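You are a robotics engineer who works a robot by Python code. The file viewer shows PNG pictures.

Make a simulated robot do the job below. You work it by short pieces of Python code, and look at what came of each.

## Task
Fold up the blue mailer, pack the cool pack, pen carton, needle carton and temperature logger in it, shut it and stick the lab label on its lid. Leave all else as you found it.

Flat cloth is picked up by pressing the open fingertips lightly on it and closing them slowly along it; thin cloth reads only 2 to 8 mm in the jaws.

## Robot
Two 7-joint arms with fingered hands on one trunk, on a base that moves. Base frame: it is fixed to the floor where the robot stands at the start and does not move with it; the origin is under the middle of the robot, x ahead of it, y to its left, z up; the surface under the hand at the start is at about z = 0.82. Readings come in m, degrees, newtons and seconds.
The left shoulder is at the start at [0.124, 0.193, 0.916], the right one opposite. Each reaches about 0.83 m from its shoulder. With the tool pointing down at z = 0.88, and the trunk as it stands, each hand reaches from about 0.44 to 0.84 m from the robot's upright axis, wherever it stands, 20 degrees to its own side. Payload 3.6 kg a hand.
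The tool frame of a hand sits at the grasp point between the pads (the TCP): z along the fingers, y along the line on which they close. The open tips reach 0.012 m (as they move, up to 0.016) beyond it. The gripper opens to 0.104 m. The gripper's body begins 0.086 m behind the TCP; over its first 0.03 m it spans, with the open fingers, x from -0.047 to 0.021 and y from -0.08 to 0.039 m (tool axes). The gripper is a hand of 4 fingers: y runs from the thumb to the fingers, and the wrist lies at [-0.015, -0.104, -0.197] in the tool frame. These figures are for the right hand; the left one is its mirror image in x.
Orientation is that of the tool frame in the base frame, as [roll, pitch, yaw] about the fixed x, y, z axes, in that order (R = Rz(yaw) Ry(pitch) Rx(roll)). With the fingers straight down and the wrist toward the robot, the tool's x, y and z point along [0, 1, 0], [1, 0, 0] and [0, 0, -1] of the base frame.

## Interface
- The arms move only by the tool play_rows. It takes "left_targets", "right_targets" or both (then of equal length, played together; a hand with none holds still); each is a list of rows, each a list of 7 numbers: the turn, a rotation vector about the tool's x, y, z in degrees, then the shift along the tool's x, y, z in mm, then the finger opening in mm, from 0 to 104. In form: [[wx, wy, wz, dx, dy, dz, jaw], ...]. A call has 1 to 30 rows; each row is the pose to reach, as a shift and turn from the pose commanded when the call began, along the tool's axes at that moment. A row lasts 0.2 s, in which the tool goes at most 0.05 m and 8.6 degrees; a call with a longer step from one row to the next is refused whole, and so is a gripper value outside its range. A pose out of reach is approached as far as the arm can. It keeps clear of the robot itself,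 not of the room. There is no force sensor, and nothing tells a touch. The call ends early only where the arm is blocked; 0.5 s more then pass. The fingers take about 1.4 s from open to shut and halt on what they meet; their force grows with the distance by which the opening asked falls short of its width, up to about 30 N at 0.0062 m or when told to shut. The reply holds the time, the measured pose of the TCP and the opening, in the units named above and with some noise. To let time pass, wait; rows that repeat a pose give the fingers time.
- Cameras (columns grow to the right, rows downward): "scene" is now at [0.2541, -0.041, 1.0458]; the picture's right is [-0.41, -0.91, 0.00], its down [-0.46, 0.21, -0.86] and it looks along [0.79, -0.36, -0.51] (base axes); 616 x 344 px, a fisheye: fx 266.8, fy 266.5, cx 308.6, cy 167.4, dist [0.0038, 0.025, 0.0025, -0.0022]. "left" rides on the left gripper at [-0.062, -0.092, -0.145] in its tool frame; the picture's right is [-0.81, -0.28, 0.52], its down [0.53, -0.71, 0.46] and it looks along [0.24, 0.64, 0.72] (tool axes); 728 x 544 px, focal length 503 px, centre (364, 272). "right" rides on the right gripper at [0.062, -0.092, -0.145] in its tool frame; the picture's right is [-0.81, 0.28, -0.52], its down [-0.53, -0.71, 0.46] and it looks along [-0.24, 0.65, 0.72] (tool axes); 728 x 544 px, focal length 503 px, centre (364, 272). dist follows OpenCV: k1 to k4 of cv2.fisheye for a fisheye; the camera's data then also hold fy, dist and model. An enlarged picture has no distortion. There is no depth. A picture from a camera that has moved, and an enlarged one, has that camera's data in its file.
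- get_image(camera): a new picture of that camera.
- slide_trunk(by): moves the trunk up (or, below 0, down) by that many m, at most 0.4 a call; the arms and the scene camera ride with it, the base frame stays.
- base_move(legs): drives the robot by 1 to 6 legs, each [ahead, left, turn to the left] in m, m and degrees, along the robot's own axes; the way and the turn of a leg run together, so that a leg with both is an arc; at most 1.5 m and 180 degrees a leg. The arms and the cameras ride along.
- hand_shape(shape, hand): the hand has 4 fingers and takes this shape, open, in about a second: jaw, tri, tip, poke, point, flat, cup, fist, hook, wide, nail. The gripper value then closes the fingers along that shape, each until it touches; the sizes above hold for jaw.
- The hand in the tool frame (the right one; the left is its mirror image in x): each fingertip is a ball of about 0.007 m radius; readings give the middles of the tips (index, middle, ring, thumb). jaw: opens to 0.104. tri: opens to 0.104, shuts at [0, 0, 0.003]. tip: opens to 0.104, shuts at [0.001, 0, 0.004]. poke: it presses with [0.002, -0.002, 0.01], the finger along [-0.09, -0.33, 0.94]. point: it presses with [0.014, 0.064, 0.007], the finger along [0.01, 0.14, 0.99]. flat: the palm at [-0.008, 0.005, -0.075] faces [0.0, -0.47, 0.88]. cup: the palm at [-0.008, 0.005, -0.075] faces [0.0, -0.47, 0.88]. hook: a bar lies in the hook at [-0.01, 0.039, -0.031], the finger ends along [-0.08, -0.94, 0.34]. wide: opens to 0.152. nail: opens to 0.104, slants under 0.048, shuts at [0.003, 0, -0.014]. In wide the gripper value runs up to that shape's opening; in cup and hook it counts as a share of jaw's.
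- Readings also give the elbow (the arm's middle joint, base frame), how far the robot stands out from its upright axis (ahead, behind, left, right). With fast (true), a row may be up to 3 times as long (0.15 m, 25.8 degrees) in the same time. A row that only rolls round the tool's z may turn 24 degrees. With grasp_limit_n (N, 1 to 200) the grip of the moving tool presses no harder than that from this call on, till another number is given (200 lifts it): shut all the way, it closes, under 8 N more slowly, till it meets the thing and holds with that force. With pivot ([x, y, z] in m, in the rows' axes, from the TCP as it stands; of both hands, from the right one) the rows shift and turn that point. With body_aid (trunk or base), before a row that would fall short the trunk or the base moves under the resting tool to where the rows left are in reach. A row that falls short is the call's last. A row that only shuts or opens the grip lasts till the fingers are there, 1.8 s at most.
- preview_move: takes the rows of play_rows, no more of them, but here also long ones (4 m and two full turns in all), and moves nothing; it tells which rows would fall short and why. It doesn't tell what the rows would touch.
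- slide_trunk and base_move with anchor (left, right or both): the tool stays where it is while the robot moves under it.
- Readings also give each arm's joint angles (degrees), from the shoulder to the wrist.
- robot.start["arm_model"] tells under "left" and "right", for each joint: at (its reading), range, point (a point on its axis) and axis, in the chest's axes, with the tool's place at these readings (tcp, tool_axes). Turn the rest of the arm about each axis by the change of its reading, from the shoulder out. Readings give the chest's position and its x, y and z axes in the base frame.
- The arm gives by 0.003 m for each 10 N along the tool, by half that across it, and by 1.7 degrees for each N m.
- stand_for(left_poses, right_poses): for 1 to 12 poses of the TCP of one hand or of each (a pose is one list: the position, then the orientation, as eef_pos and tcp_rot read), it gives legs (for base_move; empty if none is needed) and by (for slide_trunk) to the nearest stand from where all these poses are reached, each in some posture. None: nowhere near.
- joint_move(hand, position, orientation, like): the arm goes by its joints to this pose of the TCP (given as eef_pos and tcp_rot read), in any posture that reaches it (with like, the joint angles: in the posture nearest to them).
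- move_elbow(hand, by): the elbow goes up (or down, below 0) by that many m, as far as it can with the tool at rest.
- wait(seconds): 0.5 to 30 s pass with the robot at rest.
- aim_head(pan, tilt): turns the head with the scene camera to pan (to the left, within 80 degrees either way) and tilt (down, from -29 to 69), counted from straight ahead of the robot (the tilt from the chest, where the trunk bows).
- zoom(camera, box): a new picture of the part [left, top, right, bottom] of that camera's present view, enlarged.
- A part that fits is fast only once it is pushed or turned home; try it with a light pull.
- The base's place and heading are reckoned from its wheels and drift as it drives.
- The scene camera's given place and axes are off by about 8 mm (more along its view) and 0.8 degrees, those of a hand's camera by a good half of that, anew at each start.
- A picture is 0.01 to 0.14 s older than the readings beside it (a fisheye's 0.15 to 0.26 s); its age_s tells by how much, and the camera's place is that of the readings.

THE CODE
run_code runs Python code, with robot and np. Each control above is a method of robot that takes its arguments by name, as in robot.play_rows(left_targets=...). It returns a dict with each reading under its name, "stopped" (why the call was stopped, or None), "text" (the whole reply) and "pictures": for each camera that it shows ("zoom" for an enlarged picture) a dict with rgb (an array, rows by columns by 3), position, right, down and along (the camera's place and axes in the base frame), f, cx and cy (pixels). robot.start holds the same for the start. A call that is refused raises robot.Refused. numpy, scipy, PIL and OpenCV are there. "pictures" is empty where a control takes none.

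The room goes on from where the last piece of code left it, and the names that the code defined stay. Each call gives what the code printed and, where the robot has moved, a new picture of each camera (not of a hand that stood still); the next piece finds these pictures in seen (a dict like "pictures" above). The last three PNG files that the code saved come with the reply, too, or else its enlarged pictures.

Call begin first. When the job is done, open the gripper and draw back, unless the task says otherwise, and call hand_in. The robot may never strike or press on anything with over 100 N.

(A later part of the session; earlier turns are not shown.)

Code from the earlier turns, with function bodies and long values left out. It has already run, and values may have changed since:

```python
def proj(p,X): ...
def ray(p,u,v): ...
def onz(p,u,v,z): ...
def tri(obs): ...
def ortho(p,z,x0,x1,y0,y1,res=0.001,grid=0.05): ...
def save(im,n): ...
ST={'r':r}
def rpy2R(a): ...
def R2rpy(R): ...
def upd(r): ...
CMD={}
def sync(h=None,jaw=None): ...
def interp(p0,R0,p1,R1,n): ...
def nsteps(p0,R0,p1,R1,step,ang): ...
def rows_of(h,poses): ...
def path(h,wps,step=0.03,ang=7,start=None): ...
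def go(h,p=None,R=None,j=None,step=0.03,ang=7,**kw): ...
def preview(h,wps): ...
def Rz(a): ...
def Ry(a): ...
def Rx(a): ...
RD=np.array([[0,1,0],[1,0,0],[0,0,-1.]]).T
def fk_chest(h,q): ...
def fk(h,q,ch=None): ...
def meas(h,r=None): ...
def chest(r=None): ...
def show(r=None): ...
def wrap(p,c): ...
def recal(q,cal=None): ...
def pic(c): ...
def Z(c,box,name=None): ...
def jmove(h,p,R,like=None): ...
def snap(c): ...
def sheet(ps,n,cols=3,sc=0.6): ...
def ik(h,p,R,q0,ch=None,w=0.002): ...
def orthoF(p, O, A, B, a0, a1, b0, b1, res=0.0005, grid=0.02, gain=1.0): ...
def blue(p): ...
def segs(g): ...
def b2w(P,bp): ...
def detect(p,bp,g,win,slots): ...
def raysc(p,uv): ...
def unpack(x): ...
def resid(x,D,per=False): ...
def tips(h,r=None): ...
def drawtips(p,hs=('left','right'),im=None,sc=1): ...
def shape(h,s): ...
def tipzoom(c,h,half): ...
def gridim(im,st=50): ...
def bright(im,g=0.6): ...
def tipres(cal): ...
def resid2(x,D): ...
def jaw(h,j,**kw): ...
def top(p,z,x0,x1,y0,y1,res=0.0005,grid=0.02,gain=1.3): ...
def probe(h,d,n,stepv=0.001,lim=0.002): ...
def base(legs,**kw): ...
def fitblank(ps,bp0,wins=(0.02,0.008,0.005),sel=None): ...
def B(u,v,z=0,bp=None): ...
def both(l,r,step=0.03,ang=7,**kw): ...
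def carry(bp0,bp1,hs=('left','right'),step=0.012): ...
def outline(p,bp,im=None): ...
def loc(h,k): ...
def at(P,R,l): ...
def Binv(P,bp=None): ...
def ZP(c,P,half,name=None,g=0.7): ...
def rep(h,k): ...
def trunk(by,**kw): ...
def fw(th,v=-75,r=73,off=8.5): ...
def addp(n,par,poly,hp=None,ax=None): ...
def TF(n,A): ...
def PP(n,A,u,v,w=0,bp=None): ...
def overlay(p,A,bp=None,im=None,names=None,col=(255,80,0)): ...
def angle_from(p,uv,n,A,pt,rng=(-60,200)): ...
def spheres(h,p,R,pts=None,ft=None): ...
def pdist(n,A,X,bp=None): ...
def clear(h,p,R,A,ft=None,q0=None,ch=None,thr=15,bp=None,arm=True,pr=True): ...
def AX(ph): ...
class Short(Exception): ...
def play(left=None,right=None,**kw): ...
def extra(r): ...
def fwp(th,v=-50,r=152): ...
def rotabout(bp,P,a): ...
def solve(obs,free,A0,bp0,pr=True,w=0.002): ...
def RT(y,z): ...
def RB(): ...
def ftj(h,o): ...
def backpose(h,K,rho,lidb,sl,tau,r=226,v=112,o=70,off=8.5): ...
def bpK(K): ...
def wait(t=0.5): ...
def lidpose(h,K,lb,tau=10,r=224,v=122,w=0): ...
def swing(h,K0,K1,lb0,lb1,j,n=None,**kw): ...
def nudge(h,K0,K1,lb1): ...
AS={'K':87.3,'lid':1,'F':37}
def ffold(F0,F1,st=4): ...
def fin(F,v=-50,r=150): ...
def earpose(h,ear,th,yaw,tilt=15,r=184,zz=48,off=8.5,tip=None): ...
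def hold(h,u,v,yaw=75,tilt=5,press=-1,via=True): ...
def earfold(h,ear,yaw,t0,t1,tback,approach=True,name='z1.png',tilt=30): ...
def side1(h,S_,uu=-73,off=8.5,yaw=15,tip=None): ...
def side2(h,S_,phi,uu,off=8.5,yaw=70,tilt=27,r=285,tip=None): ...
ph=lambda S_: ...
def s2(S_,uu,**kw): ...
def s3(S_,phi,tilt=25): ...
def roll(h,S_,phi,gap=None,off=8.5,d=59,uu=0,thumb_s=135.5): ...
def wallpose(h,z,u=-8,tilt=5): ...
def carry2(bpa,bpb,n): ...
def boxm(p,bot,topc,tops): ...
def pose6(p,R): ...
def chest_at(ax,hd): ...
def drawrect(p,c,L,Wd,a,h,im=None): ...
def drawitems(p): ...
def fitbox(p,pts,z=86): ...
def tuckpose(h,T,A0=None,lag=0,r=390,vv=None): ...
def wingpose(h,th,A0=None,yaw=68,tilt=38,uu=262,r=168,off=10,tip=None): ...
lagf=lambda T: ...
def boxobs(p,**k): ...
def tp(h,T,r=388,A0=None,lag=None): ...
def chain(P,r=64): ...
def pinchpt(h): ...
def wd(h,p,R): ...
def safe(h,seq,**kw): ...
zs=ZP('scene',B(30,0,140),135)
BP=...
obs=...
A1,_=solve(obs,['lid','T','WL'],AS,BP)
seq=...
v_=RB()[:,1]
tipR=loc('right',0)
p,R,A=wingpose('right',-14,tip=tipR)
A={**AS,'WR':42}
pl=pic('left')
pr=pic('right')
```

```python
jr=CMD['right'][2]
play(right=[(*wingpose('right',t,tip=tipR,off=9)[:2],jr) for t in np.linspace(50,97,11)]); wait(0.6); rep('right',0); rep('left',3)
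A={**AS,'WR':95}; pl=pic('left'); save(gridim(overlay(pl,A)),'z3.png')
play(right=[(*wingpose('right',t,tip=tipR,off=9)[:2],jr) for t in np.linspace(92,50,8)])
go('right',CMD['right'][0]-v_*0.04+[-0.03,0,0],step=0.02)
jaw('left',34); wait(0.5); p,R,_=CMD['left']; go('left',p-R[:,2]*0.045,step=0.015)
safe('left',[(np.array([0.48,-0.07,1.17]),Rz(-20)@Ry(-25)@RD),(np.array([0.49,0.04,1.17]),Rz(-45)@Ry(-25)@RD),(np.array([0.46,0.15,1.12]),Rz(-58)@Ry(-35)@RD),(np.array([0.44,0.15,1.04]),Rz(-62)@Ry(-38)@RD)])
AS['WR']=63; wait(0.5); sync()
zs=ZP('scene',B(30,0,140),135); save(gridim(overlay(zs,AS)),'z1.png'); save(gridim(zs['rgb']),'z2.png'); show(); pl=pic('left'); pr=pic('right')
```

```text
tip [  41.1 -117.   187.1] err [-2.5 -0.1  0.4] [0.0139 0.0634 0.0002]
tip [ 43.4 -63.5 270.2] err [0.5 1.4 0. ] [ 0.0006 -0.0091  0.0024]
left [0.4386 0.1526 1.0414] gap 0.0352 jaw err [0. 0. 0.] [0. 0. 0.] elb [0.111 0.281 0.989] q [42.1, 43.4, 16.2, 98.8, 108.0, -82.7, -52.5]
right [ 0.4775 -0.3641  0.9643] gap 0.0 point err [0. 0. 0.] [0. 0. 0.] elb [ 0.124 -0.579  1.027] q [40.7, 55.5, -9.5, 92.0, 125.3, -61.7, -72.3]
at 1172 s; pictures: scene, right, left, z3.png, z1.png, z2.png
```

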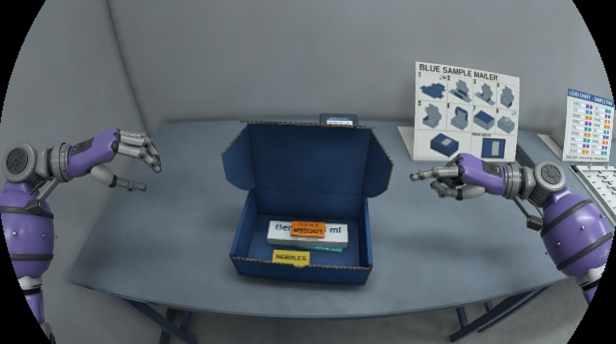

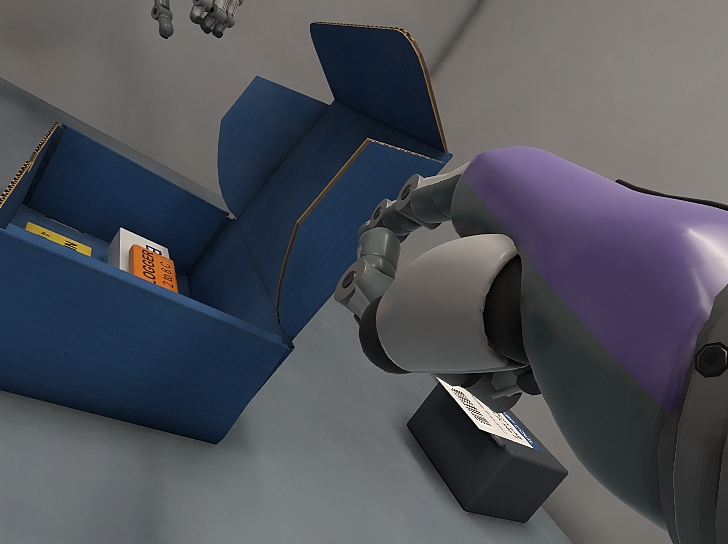

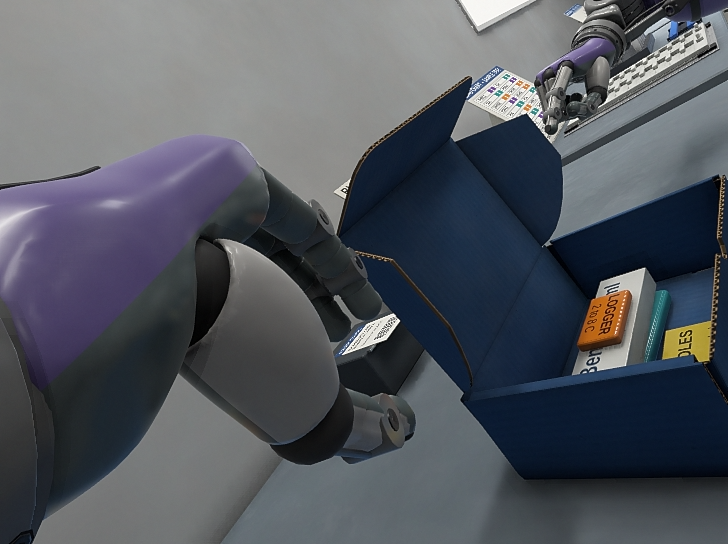

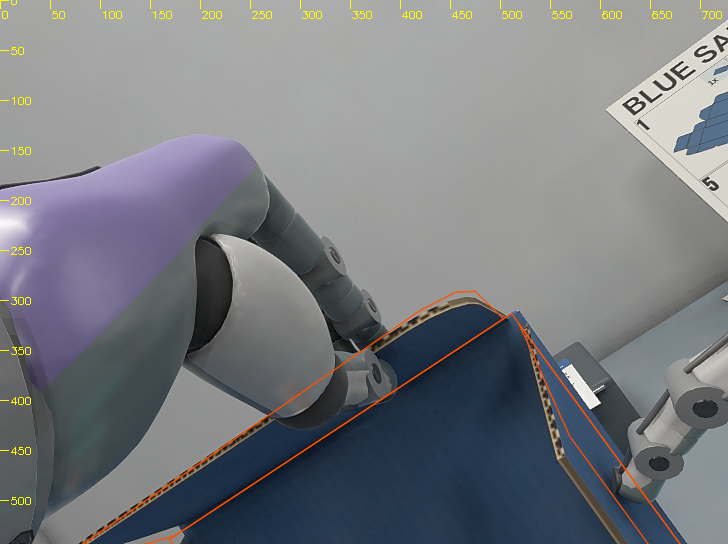

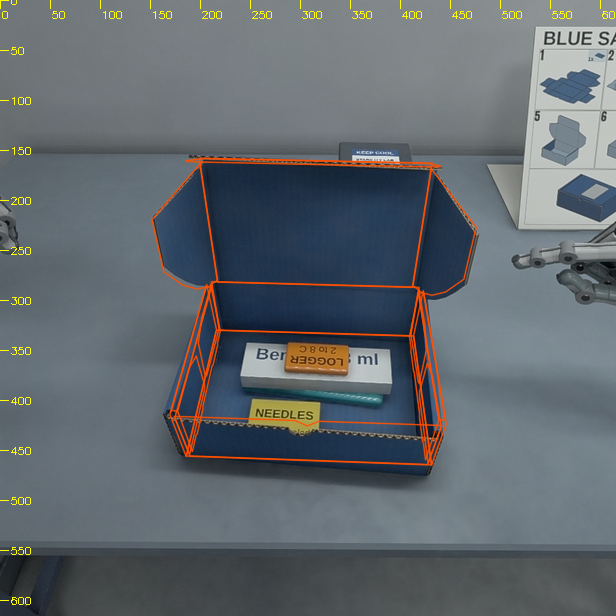

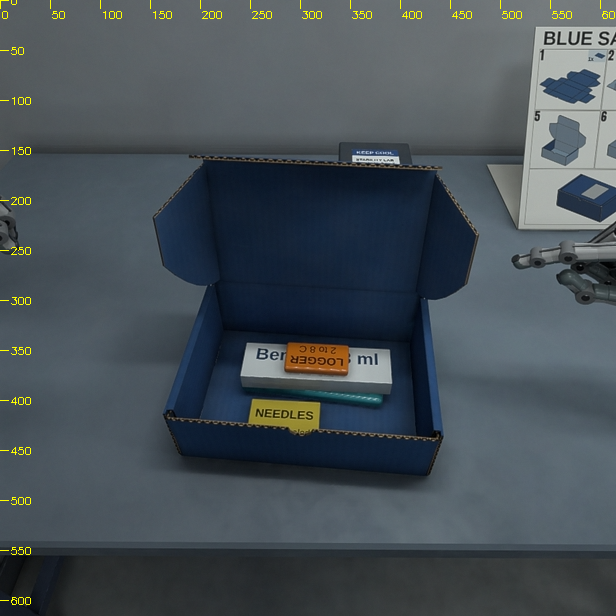

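```python
_,BP=solve(boxobs(zs,FLt=(164,416),FRt=(443,438),FLb=(180,454),FRb=(432,475),RLt=(207,286),RRt=(429,298)),['x','y','a'],AS,BP,pr=False); print(BP)
obs=[(pr,'lid',(324,-114.5,0),(451,155)),(pr,'WR',(294,-188.5,0),(368,139)),(pr,'WL',(294,188.5,0),(257,76)),(pl,'WR',(294,-188.5,0),(526,114)),(pl,'WL',(294,188.5,0),(393,260)),(zs,'WL',(294,188.5,0),(153,217)),(zs,'WR',(294,-188.5,0),(478,235)),(zs,'T',(397,105,0),(189,157)),(zs,'T',(397,-105,0),(441,169))]
A1,_=solve(obs,['lid','T','WL','WR'],AS,BP); AS.update({k:A1[k] for k in ('lid','T','WL','WR')})
shape('left','point'); wait(0.8); sync(); tipL=loc('left',0); tipR=loc('right',0); print(tipL,tipR)
def AL(rho,**k):
    K=85.5+np.clip((rho-85)/3,0,4.5); return {**AS,'K':K,'lid':rho-K,**k}
def sq(h,rho,th,off=9,uu=290,r=160):
    p,R,A=wingpose(h,th,AL(rho),yaw=76,tilt=38,uu=uu,r=r,off=off,tip=tipL if h=='left' else tipR); return p,R,CMD[h][2]
rho0=AS['K']+AS['lid']
for h in ('left','right'):
    seq=[sq(h,rho0,55)[:2]]+[sq(h,r_,97)[:2] for r_ in (rho0,105,125,148)]; print(preview(h,seq)[:60],[wd(h,*x) for x in seq])
    clear(h,*sq(h,148,97)[:2],AL(148,WL=90,WR=90),ST['r'][h+'_fingertips'],thr=20)
v_=RB()[:,1]
both((sq('left',rho0,55)[0]+v_*0.02,sq('left',rho0,55)[1]),(sq('right',rho0,55)[0]-v_*0.02,sq('right',rho0,55)[1]),step=0.02); wait(0.3); sync()
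both(sq('left',rho0,55),sq('right',rho0,55),step=0.01)
ths=np.linspace(60,97,8); play(left=[sq('left',rho0,t) for t in ths],right=[sq('right',rho0,t) for t in ths]); wait(0.6); rep('left',0); rep('right',0)
zs=ZP('scene',B(30,0,140),110); save(gridim(overlay(zs,AL(rho0,WL=97,WR=97))),'z1.png'); save(zs['rgb'],'z2.png')
```

```text
[ 0.4505 -0.1155  0.8213 -3.6466]
{'K': 85.5, 'lid': -2.5, 'F': 89.0, 'eKR': 90.0, 'eFR': 90.0, 'SR': 90.0, 'PR': 90.0, 'IR': 90.0, 'eKL': 90.0, 'eFL': 90.0, 'SL': 90.0, 'PL': 90.0, 'IL': 90.0, 'T': 65.2, 'WL': 62.3, 'WR': 63.8} [ 0.4505 -0.1155  0.8213 -3.6466] res [1.2 2.5 3.  4.2 0.8 2.  1.6 0.3 0.4]
[-0.0137  0.0621  0.    ] [ 0.0128  0.0631 -0.0007]
every row is in reach
left fingertips at the last pose, as n [0.548, 0.522, 0.482, 0.465, 0.469]
('q', [38, 31, 2, 89, 105, -88, -76], 'e 0 0.0', 'elb', [0.11, 0.22, 0.94]) {'f0/SL': 19, 'f0/PL': 18, 'f0/IL': 18, 'f0/WL': -5}
every row is in reach
right fingertips at the last pose, as  [0.477, 0.454, 0.412, 0.396, 0.402]
('q', [24, 52, -11, 108, 120, -52, -77], 'e 0 0.0', 'elb', [0.07, -0.57, 1.0]) {'f0/SR': 19, 'f0/PR': 18, 'f0/IR': 18, 'f0/WR': -5}
tip [ 57.7 116.4 212.3] err [ 0.3 -1.3 -1.9] [-0.0138  0.0621  0.0002]
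tip [  56.  -117.8  212.7] err [-0.5  0.8 -0.3] [ 0.0134  0.0615 -0.0002]
at 1180 s; pictures: scene, right, left, z1.png, z2.png
```

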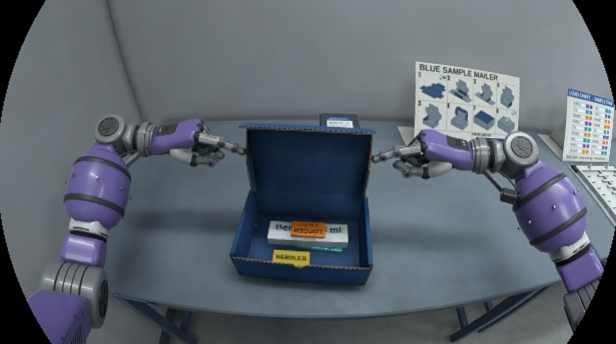

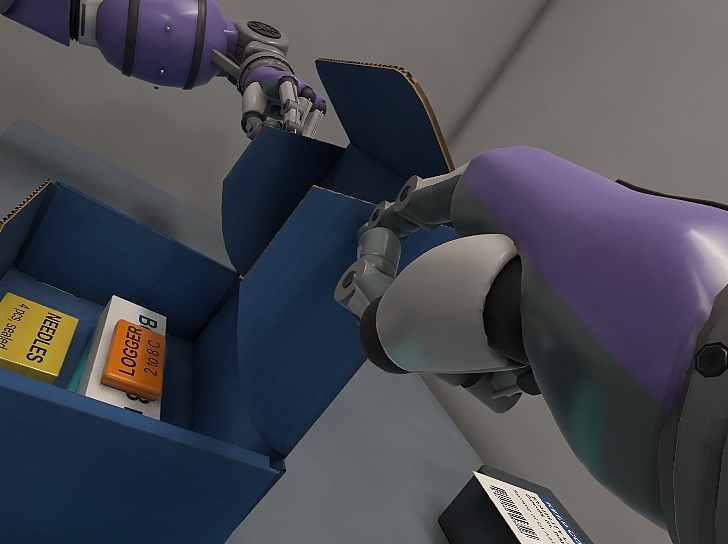

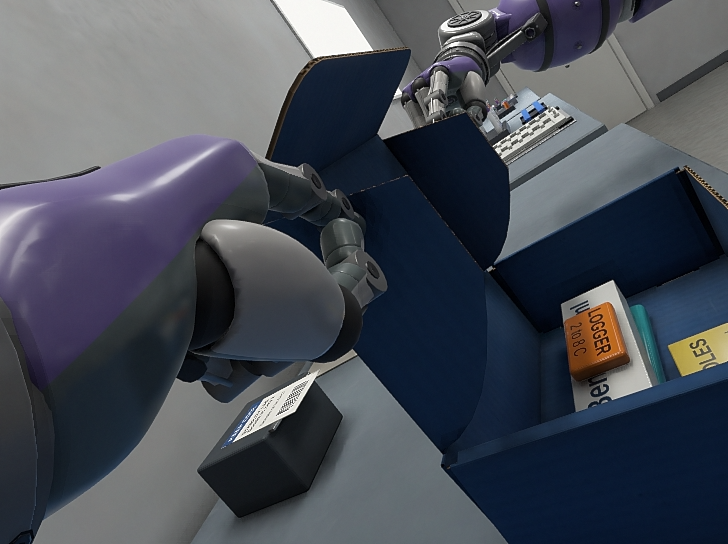

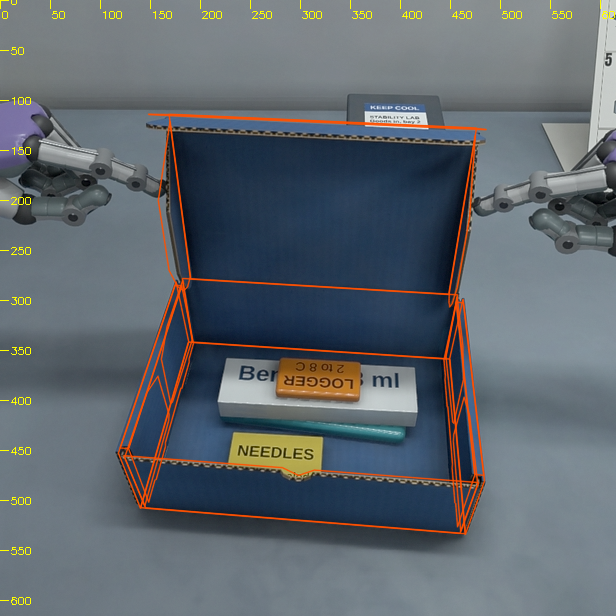

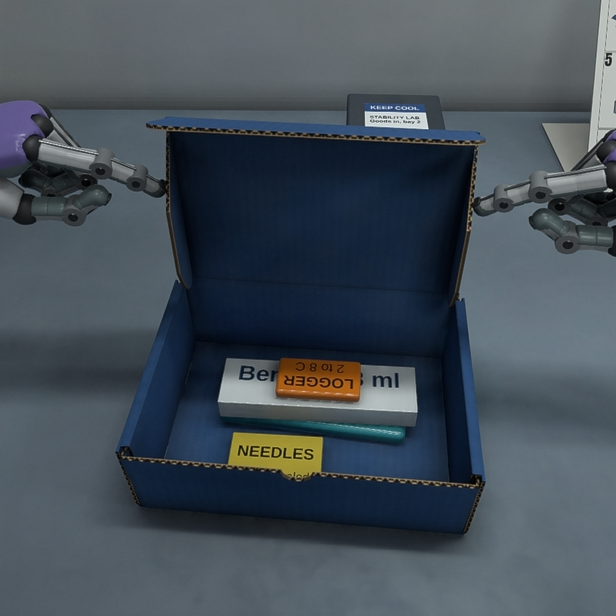

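```python
rs=np.linspace(rho0+2.5,113,12); play(left=[sq('left',r_,95.5) for r_ in rs],right=[sq('right',r_,96.5) for r_ in rs]); wait(0.6); rep('left',0); rep('right',0)
A=AL(115,WL=97,WR=97)
zs=ZP('scene',B(10,0,130),110); save(gridim(overlay(zs,A)),'z1.png'); pl=pic('left'); save(overlay(pl,A),'z2.png'); pr=pic('right'); save(overlay(pr,A),'z3.png')
```

```text
tip [-11.4 117.8 180.6] err [-1.3 -1.1 -1.1] [-0.0138  0.0621  0.0002]
tip [ -12.  -118.   181.1] err [-0.9  1.   0.6] [ 0.0134  0.0615 -0.0002]
at 1183 s; pictures: scene, right, left, z1.png, z2.png, z3.png
```

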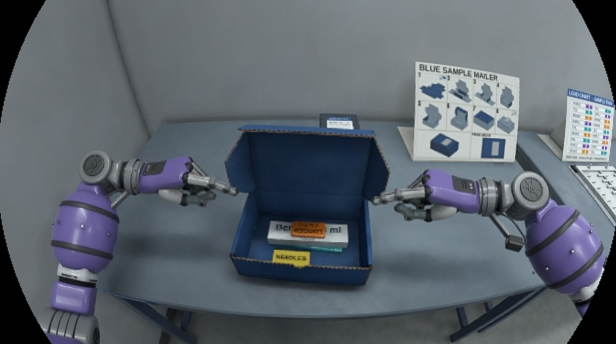

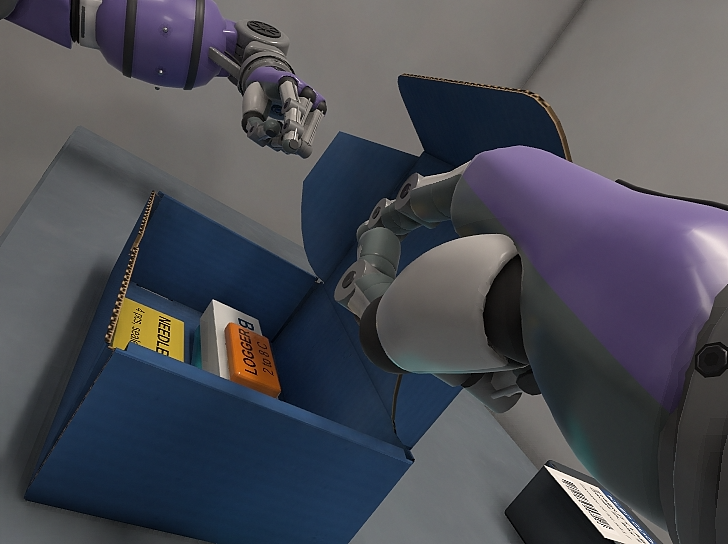

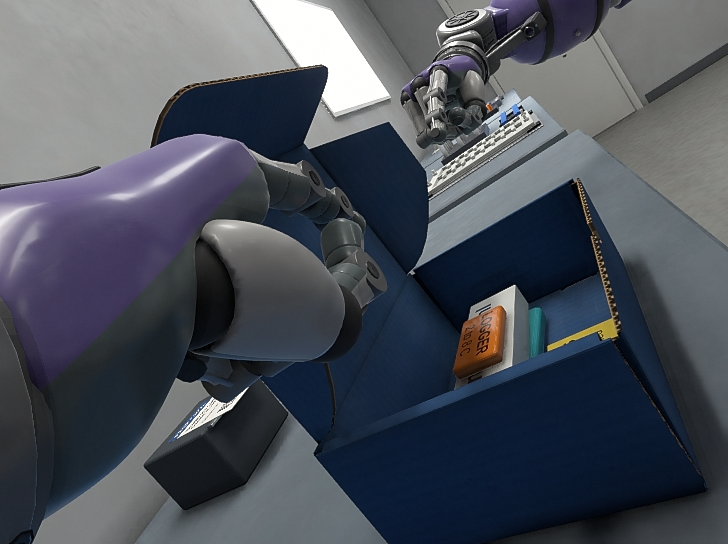

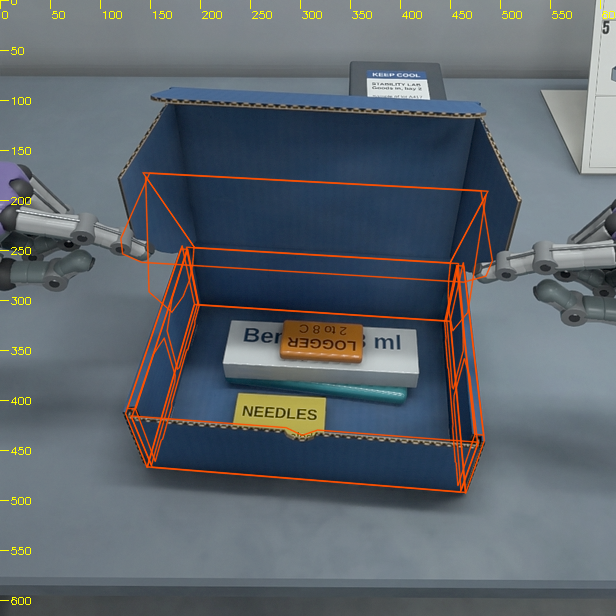

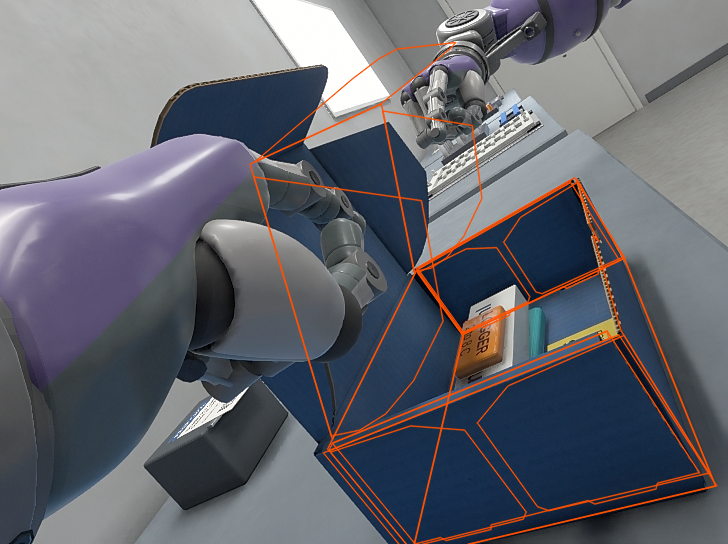

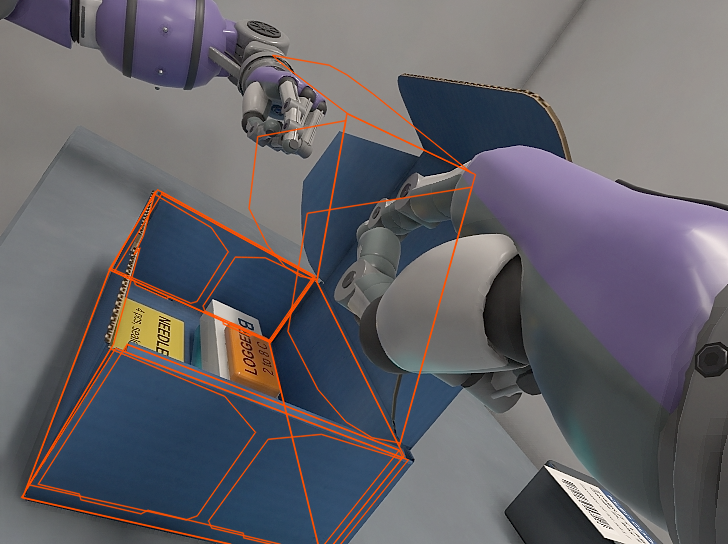

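```python
both((CMD['left'][0]+v_*0.10+[0,0,0.02],),(CMD['right'][0]-v_*0.10+[0,0,0.02],),step=0.025)
shape('left','jaw'); shape('right','jaw'); wait(0.7); jaw('left',56,grasp_limit_n=200); jaw('right',56,grasp_limit_n=200); wait(0.4); sync()
zs=ZP('scene',B(30,0,140),135); save(gridim(zs['rgb']),'z2.png'); save(gridim(overlay(zs,AS)),'z1.png'); pl=pic('left'); pr=pic('right')
zz=ZP('scene',B(70,115,90),22); save(bright(zz['rgb']),'z3.png')
print(ST['r']['left_fingertips'],ST['r']['right_fingertips'])
```

```text
[[-0.0061, 0.0348, 0.0037], [0.0109, 0.0354, 0.0039], [0.0267, 0.0365, -0.0004], [0.0003, -0.0356, 0.0031]] [[0.0061, 0.0353, 0.0043], [-0.0113, 0.0351, 0.0039], [-0.0275, 0.0354, -0.0001], [-0.0001, -0.0358, 0.0029]]
at 1191 s; pictures: scene, right, left, z2.png, z1.png, z3.png
```

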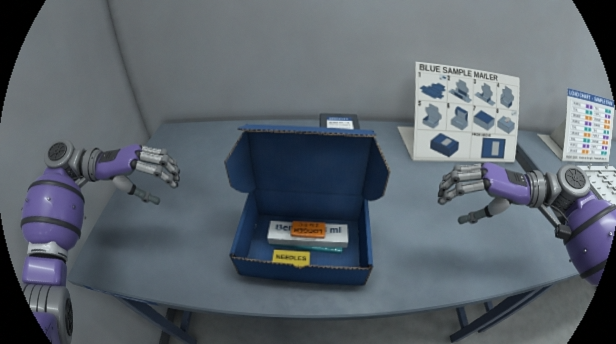

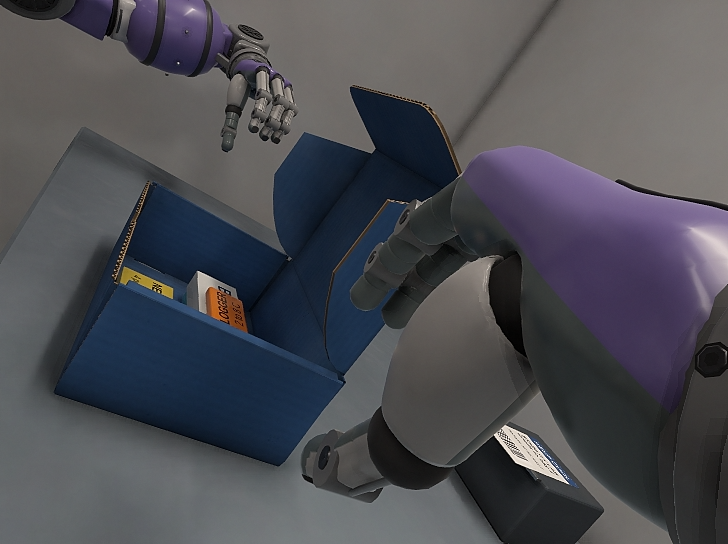

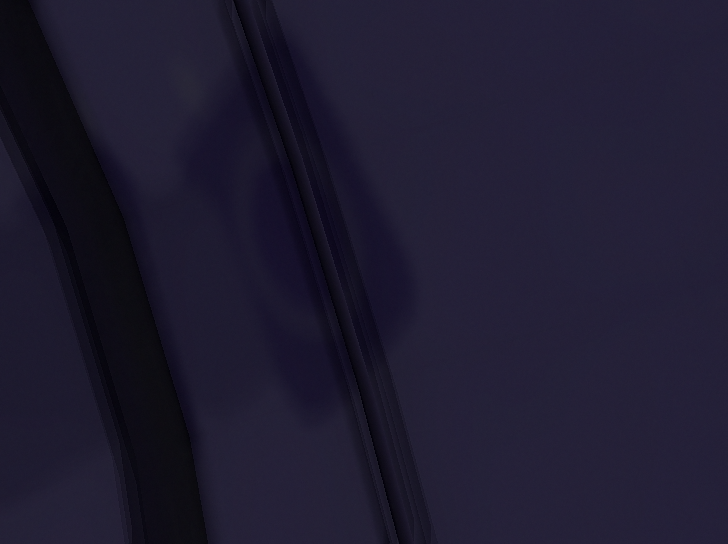

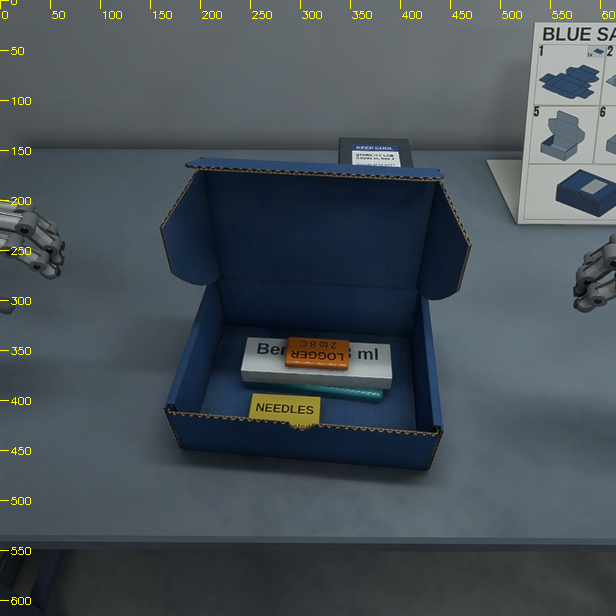

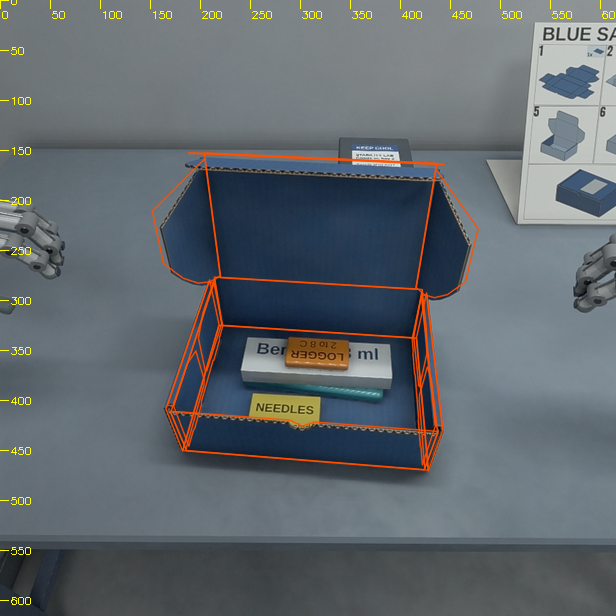

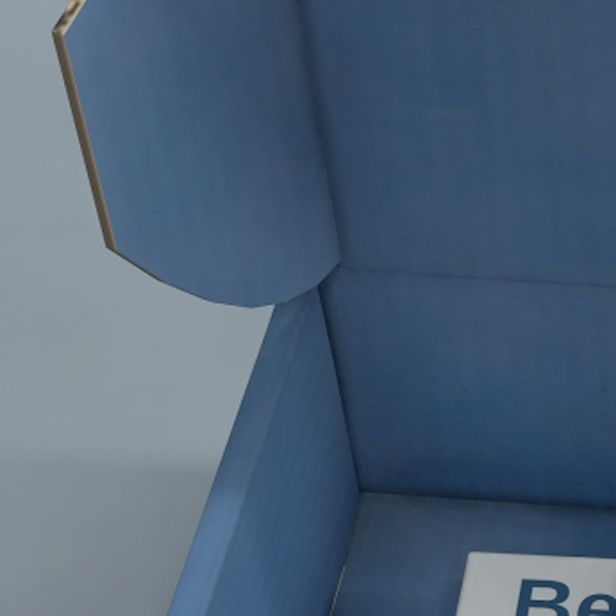

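```python
_,BP=solve(boxobs(zs,FLt=(165,410),FRt=(442,433),FLb=(181,449),FRb=(431,470),RRt=(429,295)),['x','y','a'],AS,BP,pr=False); print(BP)
obs=[(pr,'WR',(294,-188.5,0),(388,200)),(pr,'WL',(294,188.5,0),(304,133)),(pr,'lid',(324,114.5,0),(377,147)),(pr,'T',(402.5,92,0),(353,86)),(zs,'WL',(294,188.5,0),(162,228)),(zs,'WR',(294,-188.5,0),(470,245)),(zs,'T',(397,105,0),(186,166)),(zs,'T',(397,-105,0),(444,179))]
AS['K']=89; A1,_=solve(obs,['lid','T','WL','WR'],AS,BP); AS.update({k:A1[k] for k in ('lid','T','WL','WR')})
def AL(rho,**k): return {**AS,'K':min(90,89+max(0,rho-90)/5),'lid':rho-min(90,89+max(0,rho-90)/5),**k}
def corner(h,rho,vt,nf=10.5,ss=121,phi=25,rollrho=None,g=56):
    s=1 if h=='left' else -1; A=AL(rho); O=PP('lid',A,164.5,0,0); es=(PP('lid',A,264.5,0,0)-O)*10; n=(PP('lid',A,164.5,0,-100)-O)*10; v=RB()[:,1]*s
    rr=rho if rollrho is None else rollrho; A2=AL(rr); n2=(PP('lid',A2,164.5,0,-100)-PP('lid',A2,164.5,0,0))*10
    c,sn=np.cos(np.radians(phi)),np.sin(np.radians(phi)); R=RT(n2*c-v*sn,-v*c-n2*sn)
    F=np.array(ftj(h,g)); d=(F[:3]-F[3])@R.T; dn=(d@n).min()
    th=O+es*ss/1000+v*vt/1000+n*(nf/1000-dn)
    return at(th,R,F[3]),R,g
rho0=AS['K']+AS['lid']
for h in ('left','right'):
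    s=1 if h=='left' else -1; q=ST['r'][h+'_joint angles']
    seq=[corner(h,rho0,175)[:2]]+[corner(h,r_,119)[:2] for r_ in (rho0,105,125,144)]; print(preview(h,seq)[:160],[wd(h,*x) for x in seq])
    for r_ in (rho0,144):
        p,R,g=corner(h,r_,119); print([Binv(p+R@f).round(0) for f in ftj(h,g)]); clear(h,p,R,AL(r_,WL=95,WR=95),ftj(h,g),thr=12)
```

```text
[ 0.45   -0.1165  0.8213 -4.211 ]
{'K': 89.0, 'lid': -2.5, 'F': 89.0, 'eKR': 90.0, 'eFR': 90.0, 'SR': 90.0, 'PR': 90.0, 'IR': 90.0, 'eKL': 90.0, 'eFL': 90.0, 'SL': 90.0, 'PL': 90.0, 'IL': 90.0, 'T': 65.0, 'WL': 73.9, 'WR': 70.9} [ 0.45   -0.1165  0.8213 -4.211 ] res [3.9 5.3 3.3 3.  1.2 1.6 0.2 0.5]
every row is in reach
left fingertips at the last pose, as now bent (base frame): [[0.431, -0.094, 0.985], [0.445, -0.097, 0.975], [0.459, -0.097, 0.968], [0.40 [0.579, 0.558, 0.533, 0.519, 0.519]
[array([101.,  89., 211.]), array([100.,  88., 194.]), array([102.,  91., 177.]), array([ 37., 119., 208.])]
('q', [69, 22, -13, 56, 113, -87, 10], 'e 0 0.0', 'elb', [0.25, 0.17, 1.0]) {'f0/lid': 2, 'f1/lid': 2, 'f2/lid': 5, 'th/WL': 1}
[array([-15.,  89., 168.]), array([ -2.,  88., 158.]), array([ 14.,  91., 150.]), array([-47., 119., 113.])]
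('q', [49, 22, -4, 72, 122, -91, -48], 'e 0 0.0', 'elb', [0.16, 0.18, 0.94]) {'f0/lid': 2, 'f1/lid': 2, 'f2/lid': 5, 'th/WL': 1}
every row is in reach
right fingertips at the last pose, as now bent (base frame): [[0.394, -0.265, 0.987], [0.407, -0.268, 0.977], [0.42, -0.275, 0.969], [0.35 [0.509, 0.496, 0.47, 0.456, 0.458]
[array([101., -89., 211.]), array([100., -88., 194.]), array([102., -91., 177.]), array([  37., -119.,  208.])]
('q', [60, 42, -33, 81, 137, -55, 9], 'e 0 0.0', 'elb', [0.2, -0.52, 1.01]) {'f0/lid': 2, 'f1/lid': 2, 'f2/lid': 5, 'th/WR': 1}
[array([-15., -89., 168.]), array([ -2., -88., 158.]), array([ 14., -91., 150.]), array([ -47., -119.,  113.])]
('q', [37, 38, -17, 92, 139, -62, -57], 'e 0 0.0', 'elb', [0.12, -0.51, 0.95]) {'f0/lid': 2, 'f1/lid': 2, 'f2/lid': 5, 'th/WR': 1}
at 1191 s; pictures: scene
```

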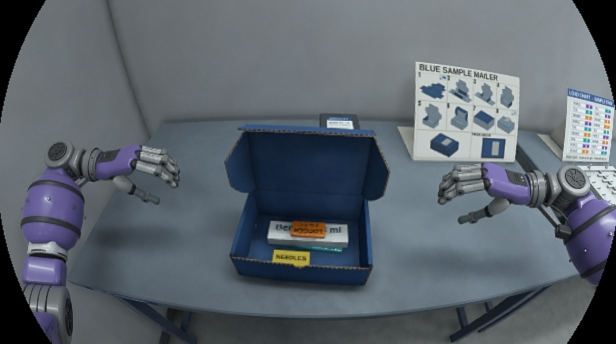

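```python
l=corner('left',rho0,185,nf=16); r=corner('right',rho0,185,nf=16)
print(preview('left',[l[:2]])[:100])
both((l[0]+[-0.03,0,0],l[1]),(r[0]+[-0.03,0,0],r[1]),step=0.02,ang=6)
both(corner('left',rho0,175,nf=16),corner('right',rho0,175,nf=16),step=0.015); wait(0.3); sync()
both(corner('left',rho0,150,nf=16),corner('right',rho0,150,nf=16),step=0.01); wait(0.3); rep('left',3); rep('right',3)
ts=np.linspace(0,1,7)[1:]
play(left=[corner('left',rho0,150-29*t,nf=16-4*t) for t in ts],right=[corner('right',rho0,150-29*t,nf=16-4*t) for t in ts]); wait(0.6); rep('left',3); rep('right',3)
zs=ZP('scene',B(30,0,140),110); save(gridim(overlay(zs,AL(rho0+1,WL=93,WR=93))),'z1.png'); save(zs['rgb'],'z2.png')
```

```text
every row is in reach
left fingertips at the last pose, as now bent (base frame): [[0.565, -0.057, 1
tip [ 43.  149.8 206.8] err [ 0.2 -0.1 -0.8] [ 0.0003 -0.0356  0.0031]
tip [  42.3 -152.9  206.8] err [-0.3 -2.7 -1.2] [-0.0001 -0.0358  0.0029]
tip [ 36.4 121.6 208.3] err [-2.  -0.1  0.8] [ 0.0007 -0.0363  0.0025]
tip [  38.5 -124.1  205.7] err [ 0.4 -3.2 -1.8] [-0.0009 -0.0361  0.0033]
at 1200 s; pictures: scene, right, left, z1.png, z2.png
```

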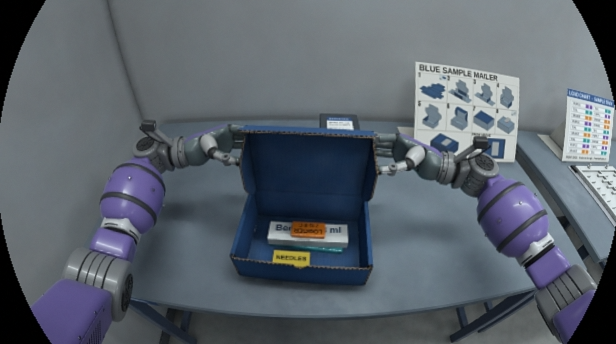

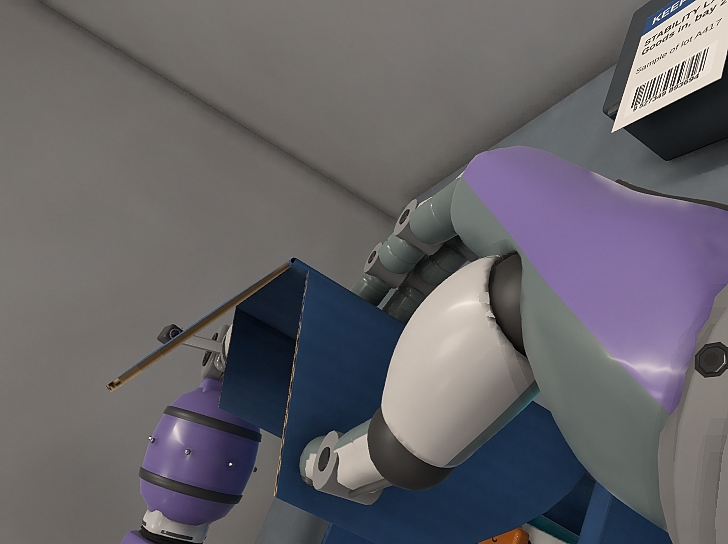

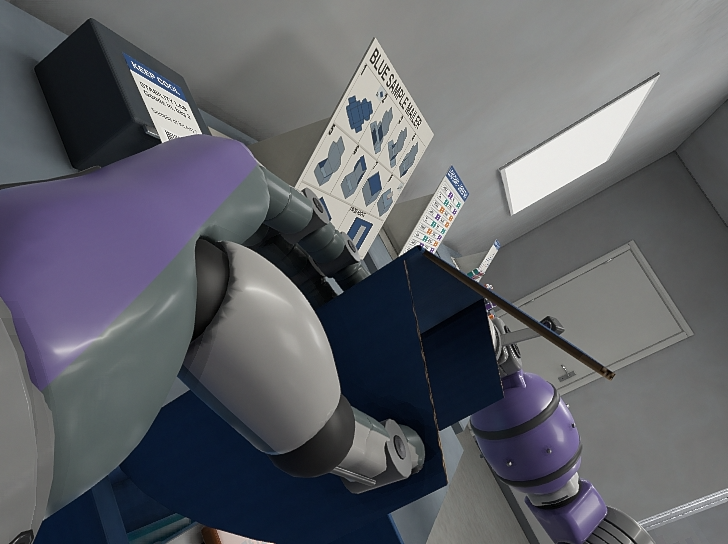

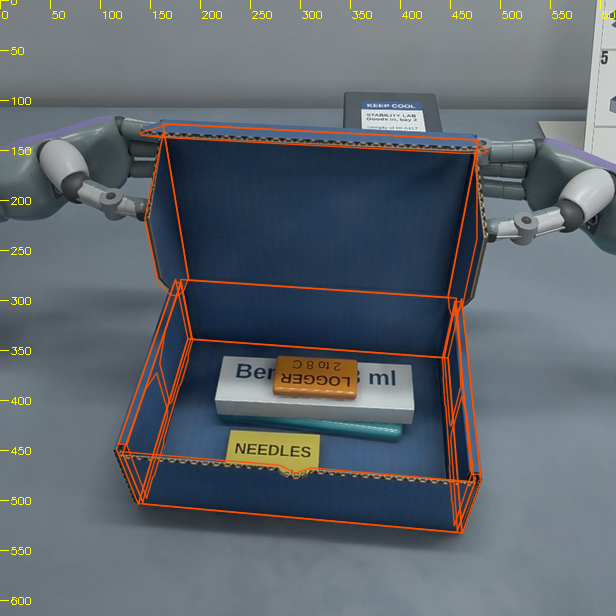

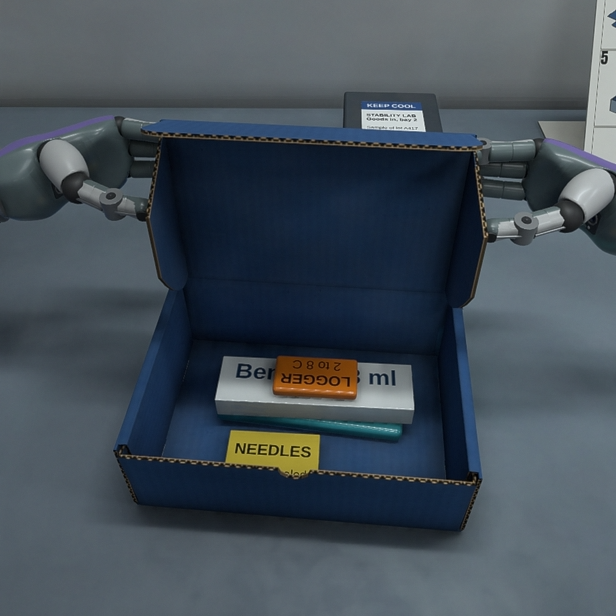

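```python
VT={'left':118.5,'right':115.5}
def cmove(r0,r1,n=None,**k):
    rs=np.linspace(r0,r1,n or int(abs(r1-r0)/2.5)+2)[1:]
    play(left=[corner('left',r_,VT['left'],**k) for r_ in rs],right=[corner('right',r_,VT['right'],**k) for r_ in rs])
cmove(rho0,rho0+1,n=3); cmove(rho0+1,108); wait(0.6); rep('left',3); rep('right',3)
A=AL(108,WL=95,WR=95)
zs=ZP('scene',B(10,0,130),110); save(gridim(overlay(zs,A)),'z1.png'); save(bright(ZP('scene',B(55,115,95),28)['rgb']),'z2.png'); save(bright(ZP('scene',B(55,-115,95),28)['rgb']),'z3.png')
```

```text
tip [ -6.9 117.7 182.5] err [-0.2 -1.7 -0. ] [ 0.0004 -0.0365  0.0023]
tip [  -5.7 -117.1  180.9] err [ 0.8 -1.  -1.2] [-0.0009 -0.0364  0.0024]
at 1204 s; pictures: scene, right, left, z1.png, z2.png, z3.png
```

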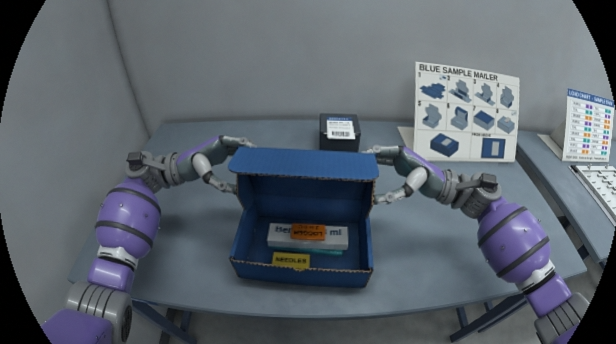

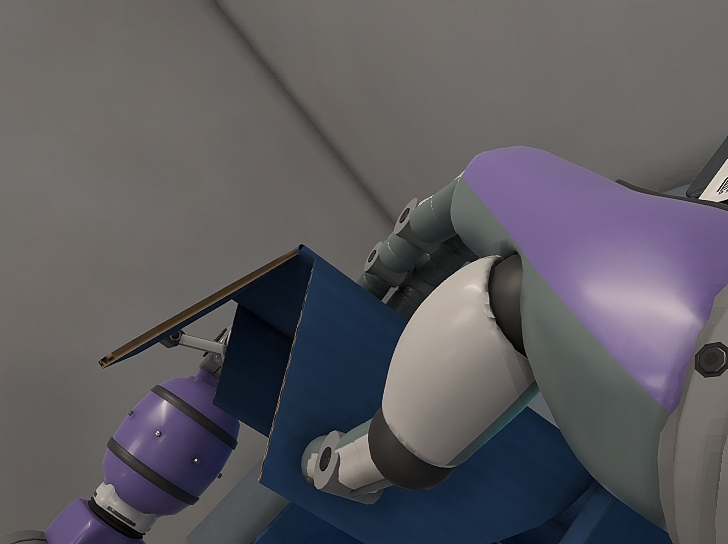

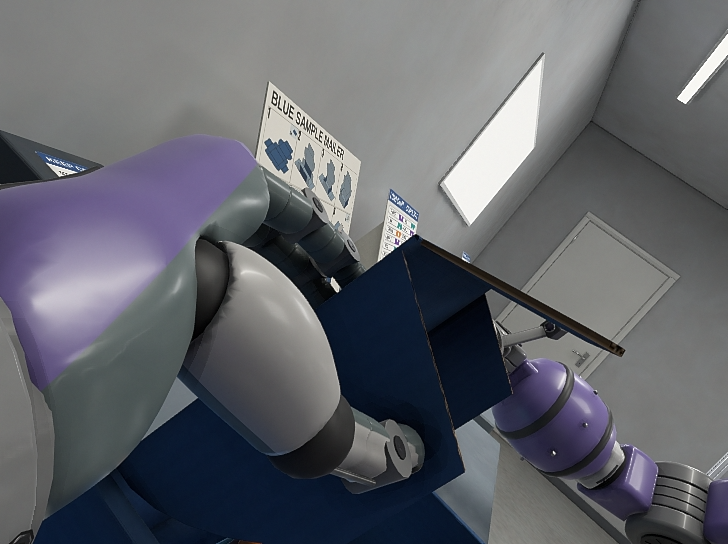

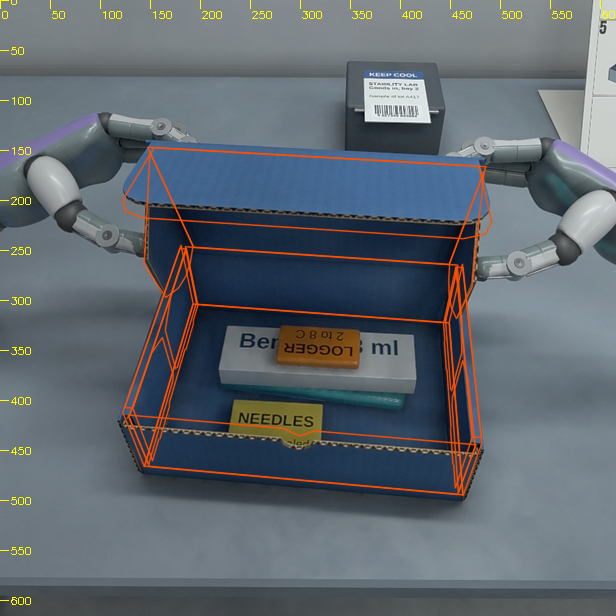

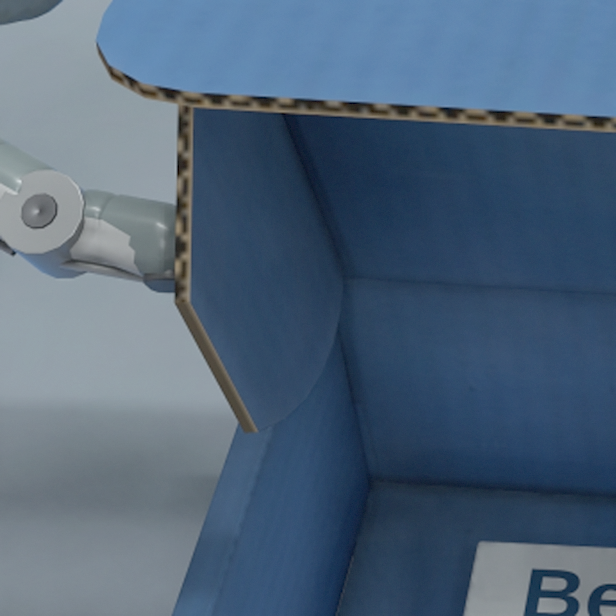

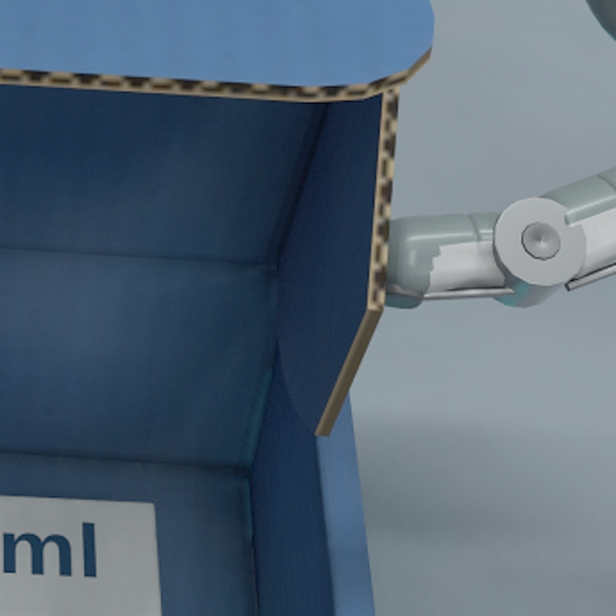

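```python
_,BP=solve(boxobs(zs,FLt=(119,423),FRt=(483,451),FLb=(141,472),FRb=(465,501)),['x','y','a'],AS,BP,pr=False); print(BP)
def cmove2(r0,r1,s0,s1,n=None):
    ts=np.linspace(0,1,n or int(abs(r1-r0)/2.5)+2)[1:]
    play(**{h:[corner(h,r0+(r1-r0)*t,VT[h],ss=s0+(s1-s0)*t) for t in ts] for h in ('left','right')})
print([Binv(CMD[h][0]).round(1) for h in CMD],[Binv(corner(h,106,VT[h])[0]).round(1) for h in CMD])
cmove2(105.5,124,121,113); wait(0.6); rep('left',3); rep('right',3)
A=AL(123,WL=95,WR=95)
zs=ZP('scene',B(0,0,110),110); save(gridim(overlay(zs,A)),'z1.png'); pl=pic('left'); pr=pic('right'); save(bright(pl['rgb']),'z2.png'); save(bright(pr['rgb']),'z3.png')
```

```text
[ 0.4444 -0.1158  0.8213 -3.8802]
[array([ 31.7, 105.6, 193.5]), array([  30.5, -103.5,  193.5])] [array([ 29.4, 106. , 195.4]), array([  29.4, -103. ,  195.4])]
tip [-26.5 118.9 147.7] err [-0.7 -0.4 -0.1] [ 0.0004 -0.0365  0.0023]
tip [ -24.4 -115.1  149.8] err [ 1.4 -0.7 -0.4] [ 0.0015 -0.0345  0.0032]
at 1207 s; pictures: scene, right, left, z1.png, z2.png, z3.png
```

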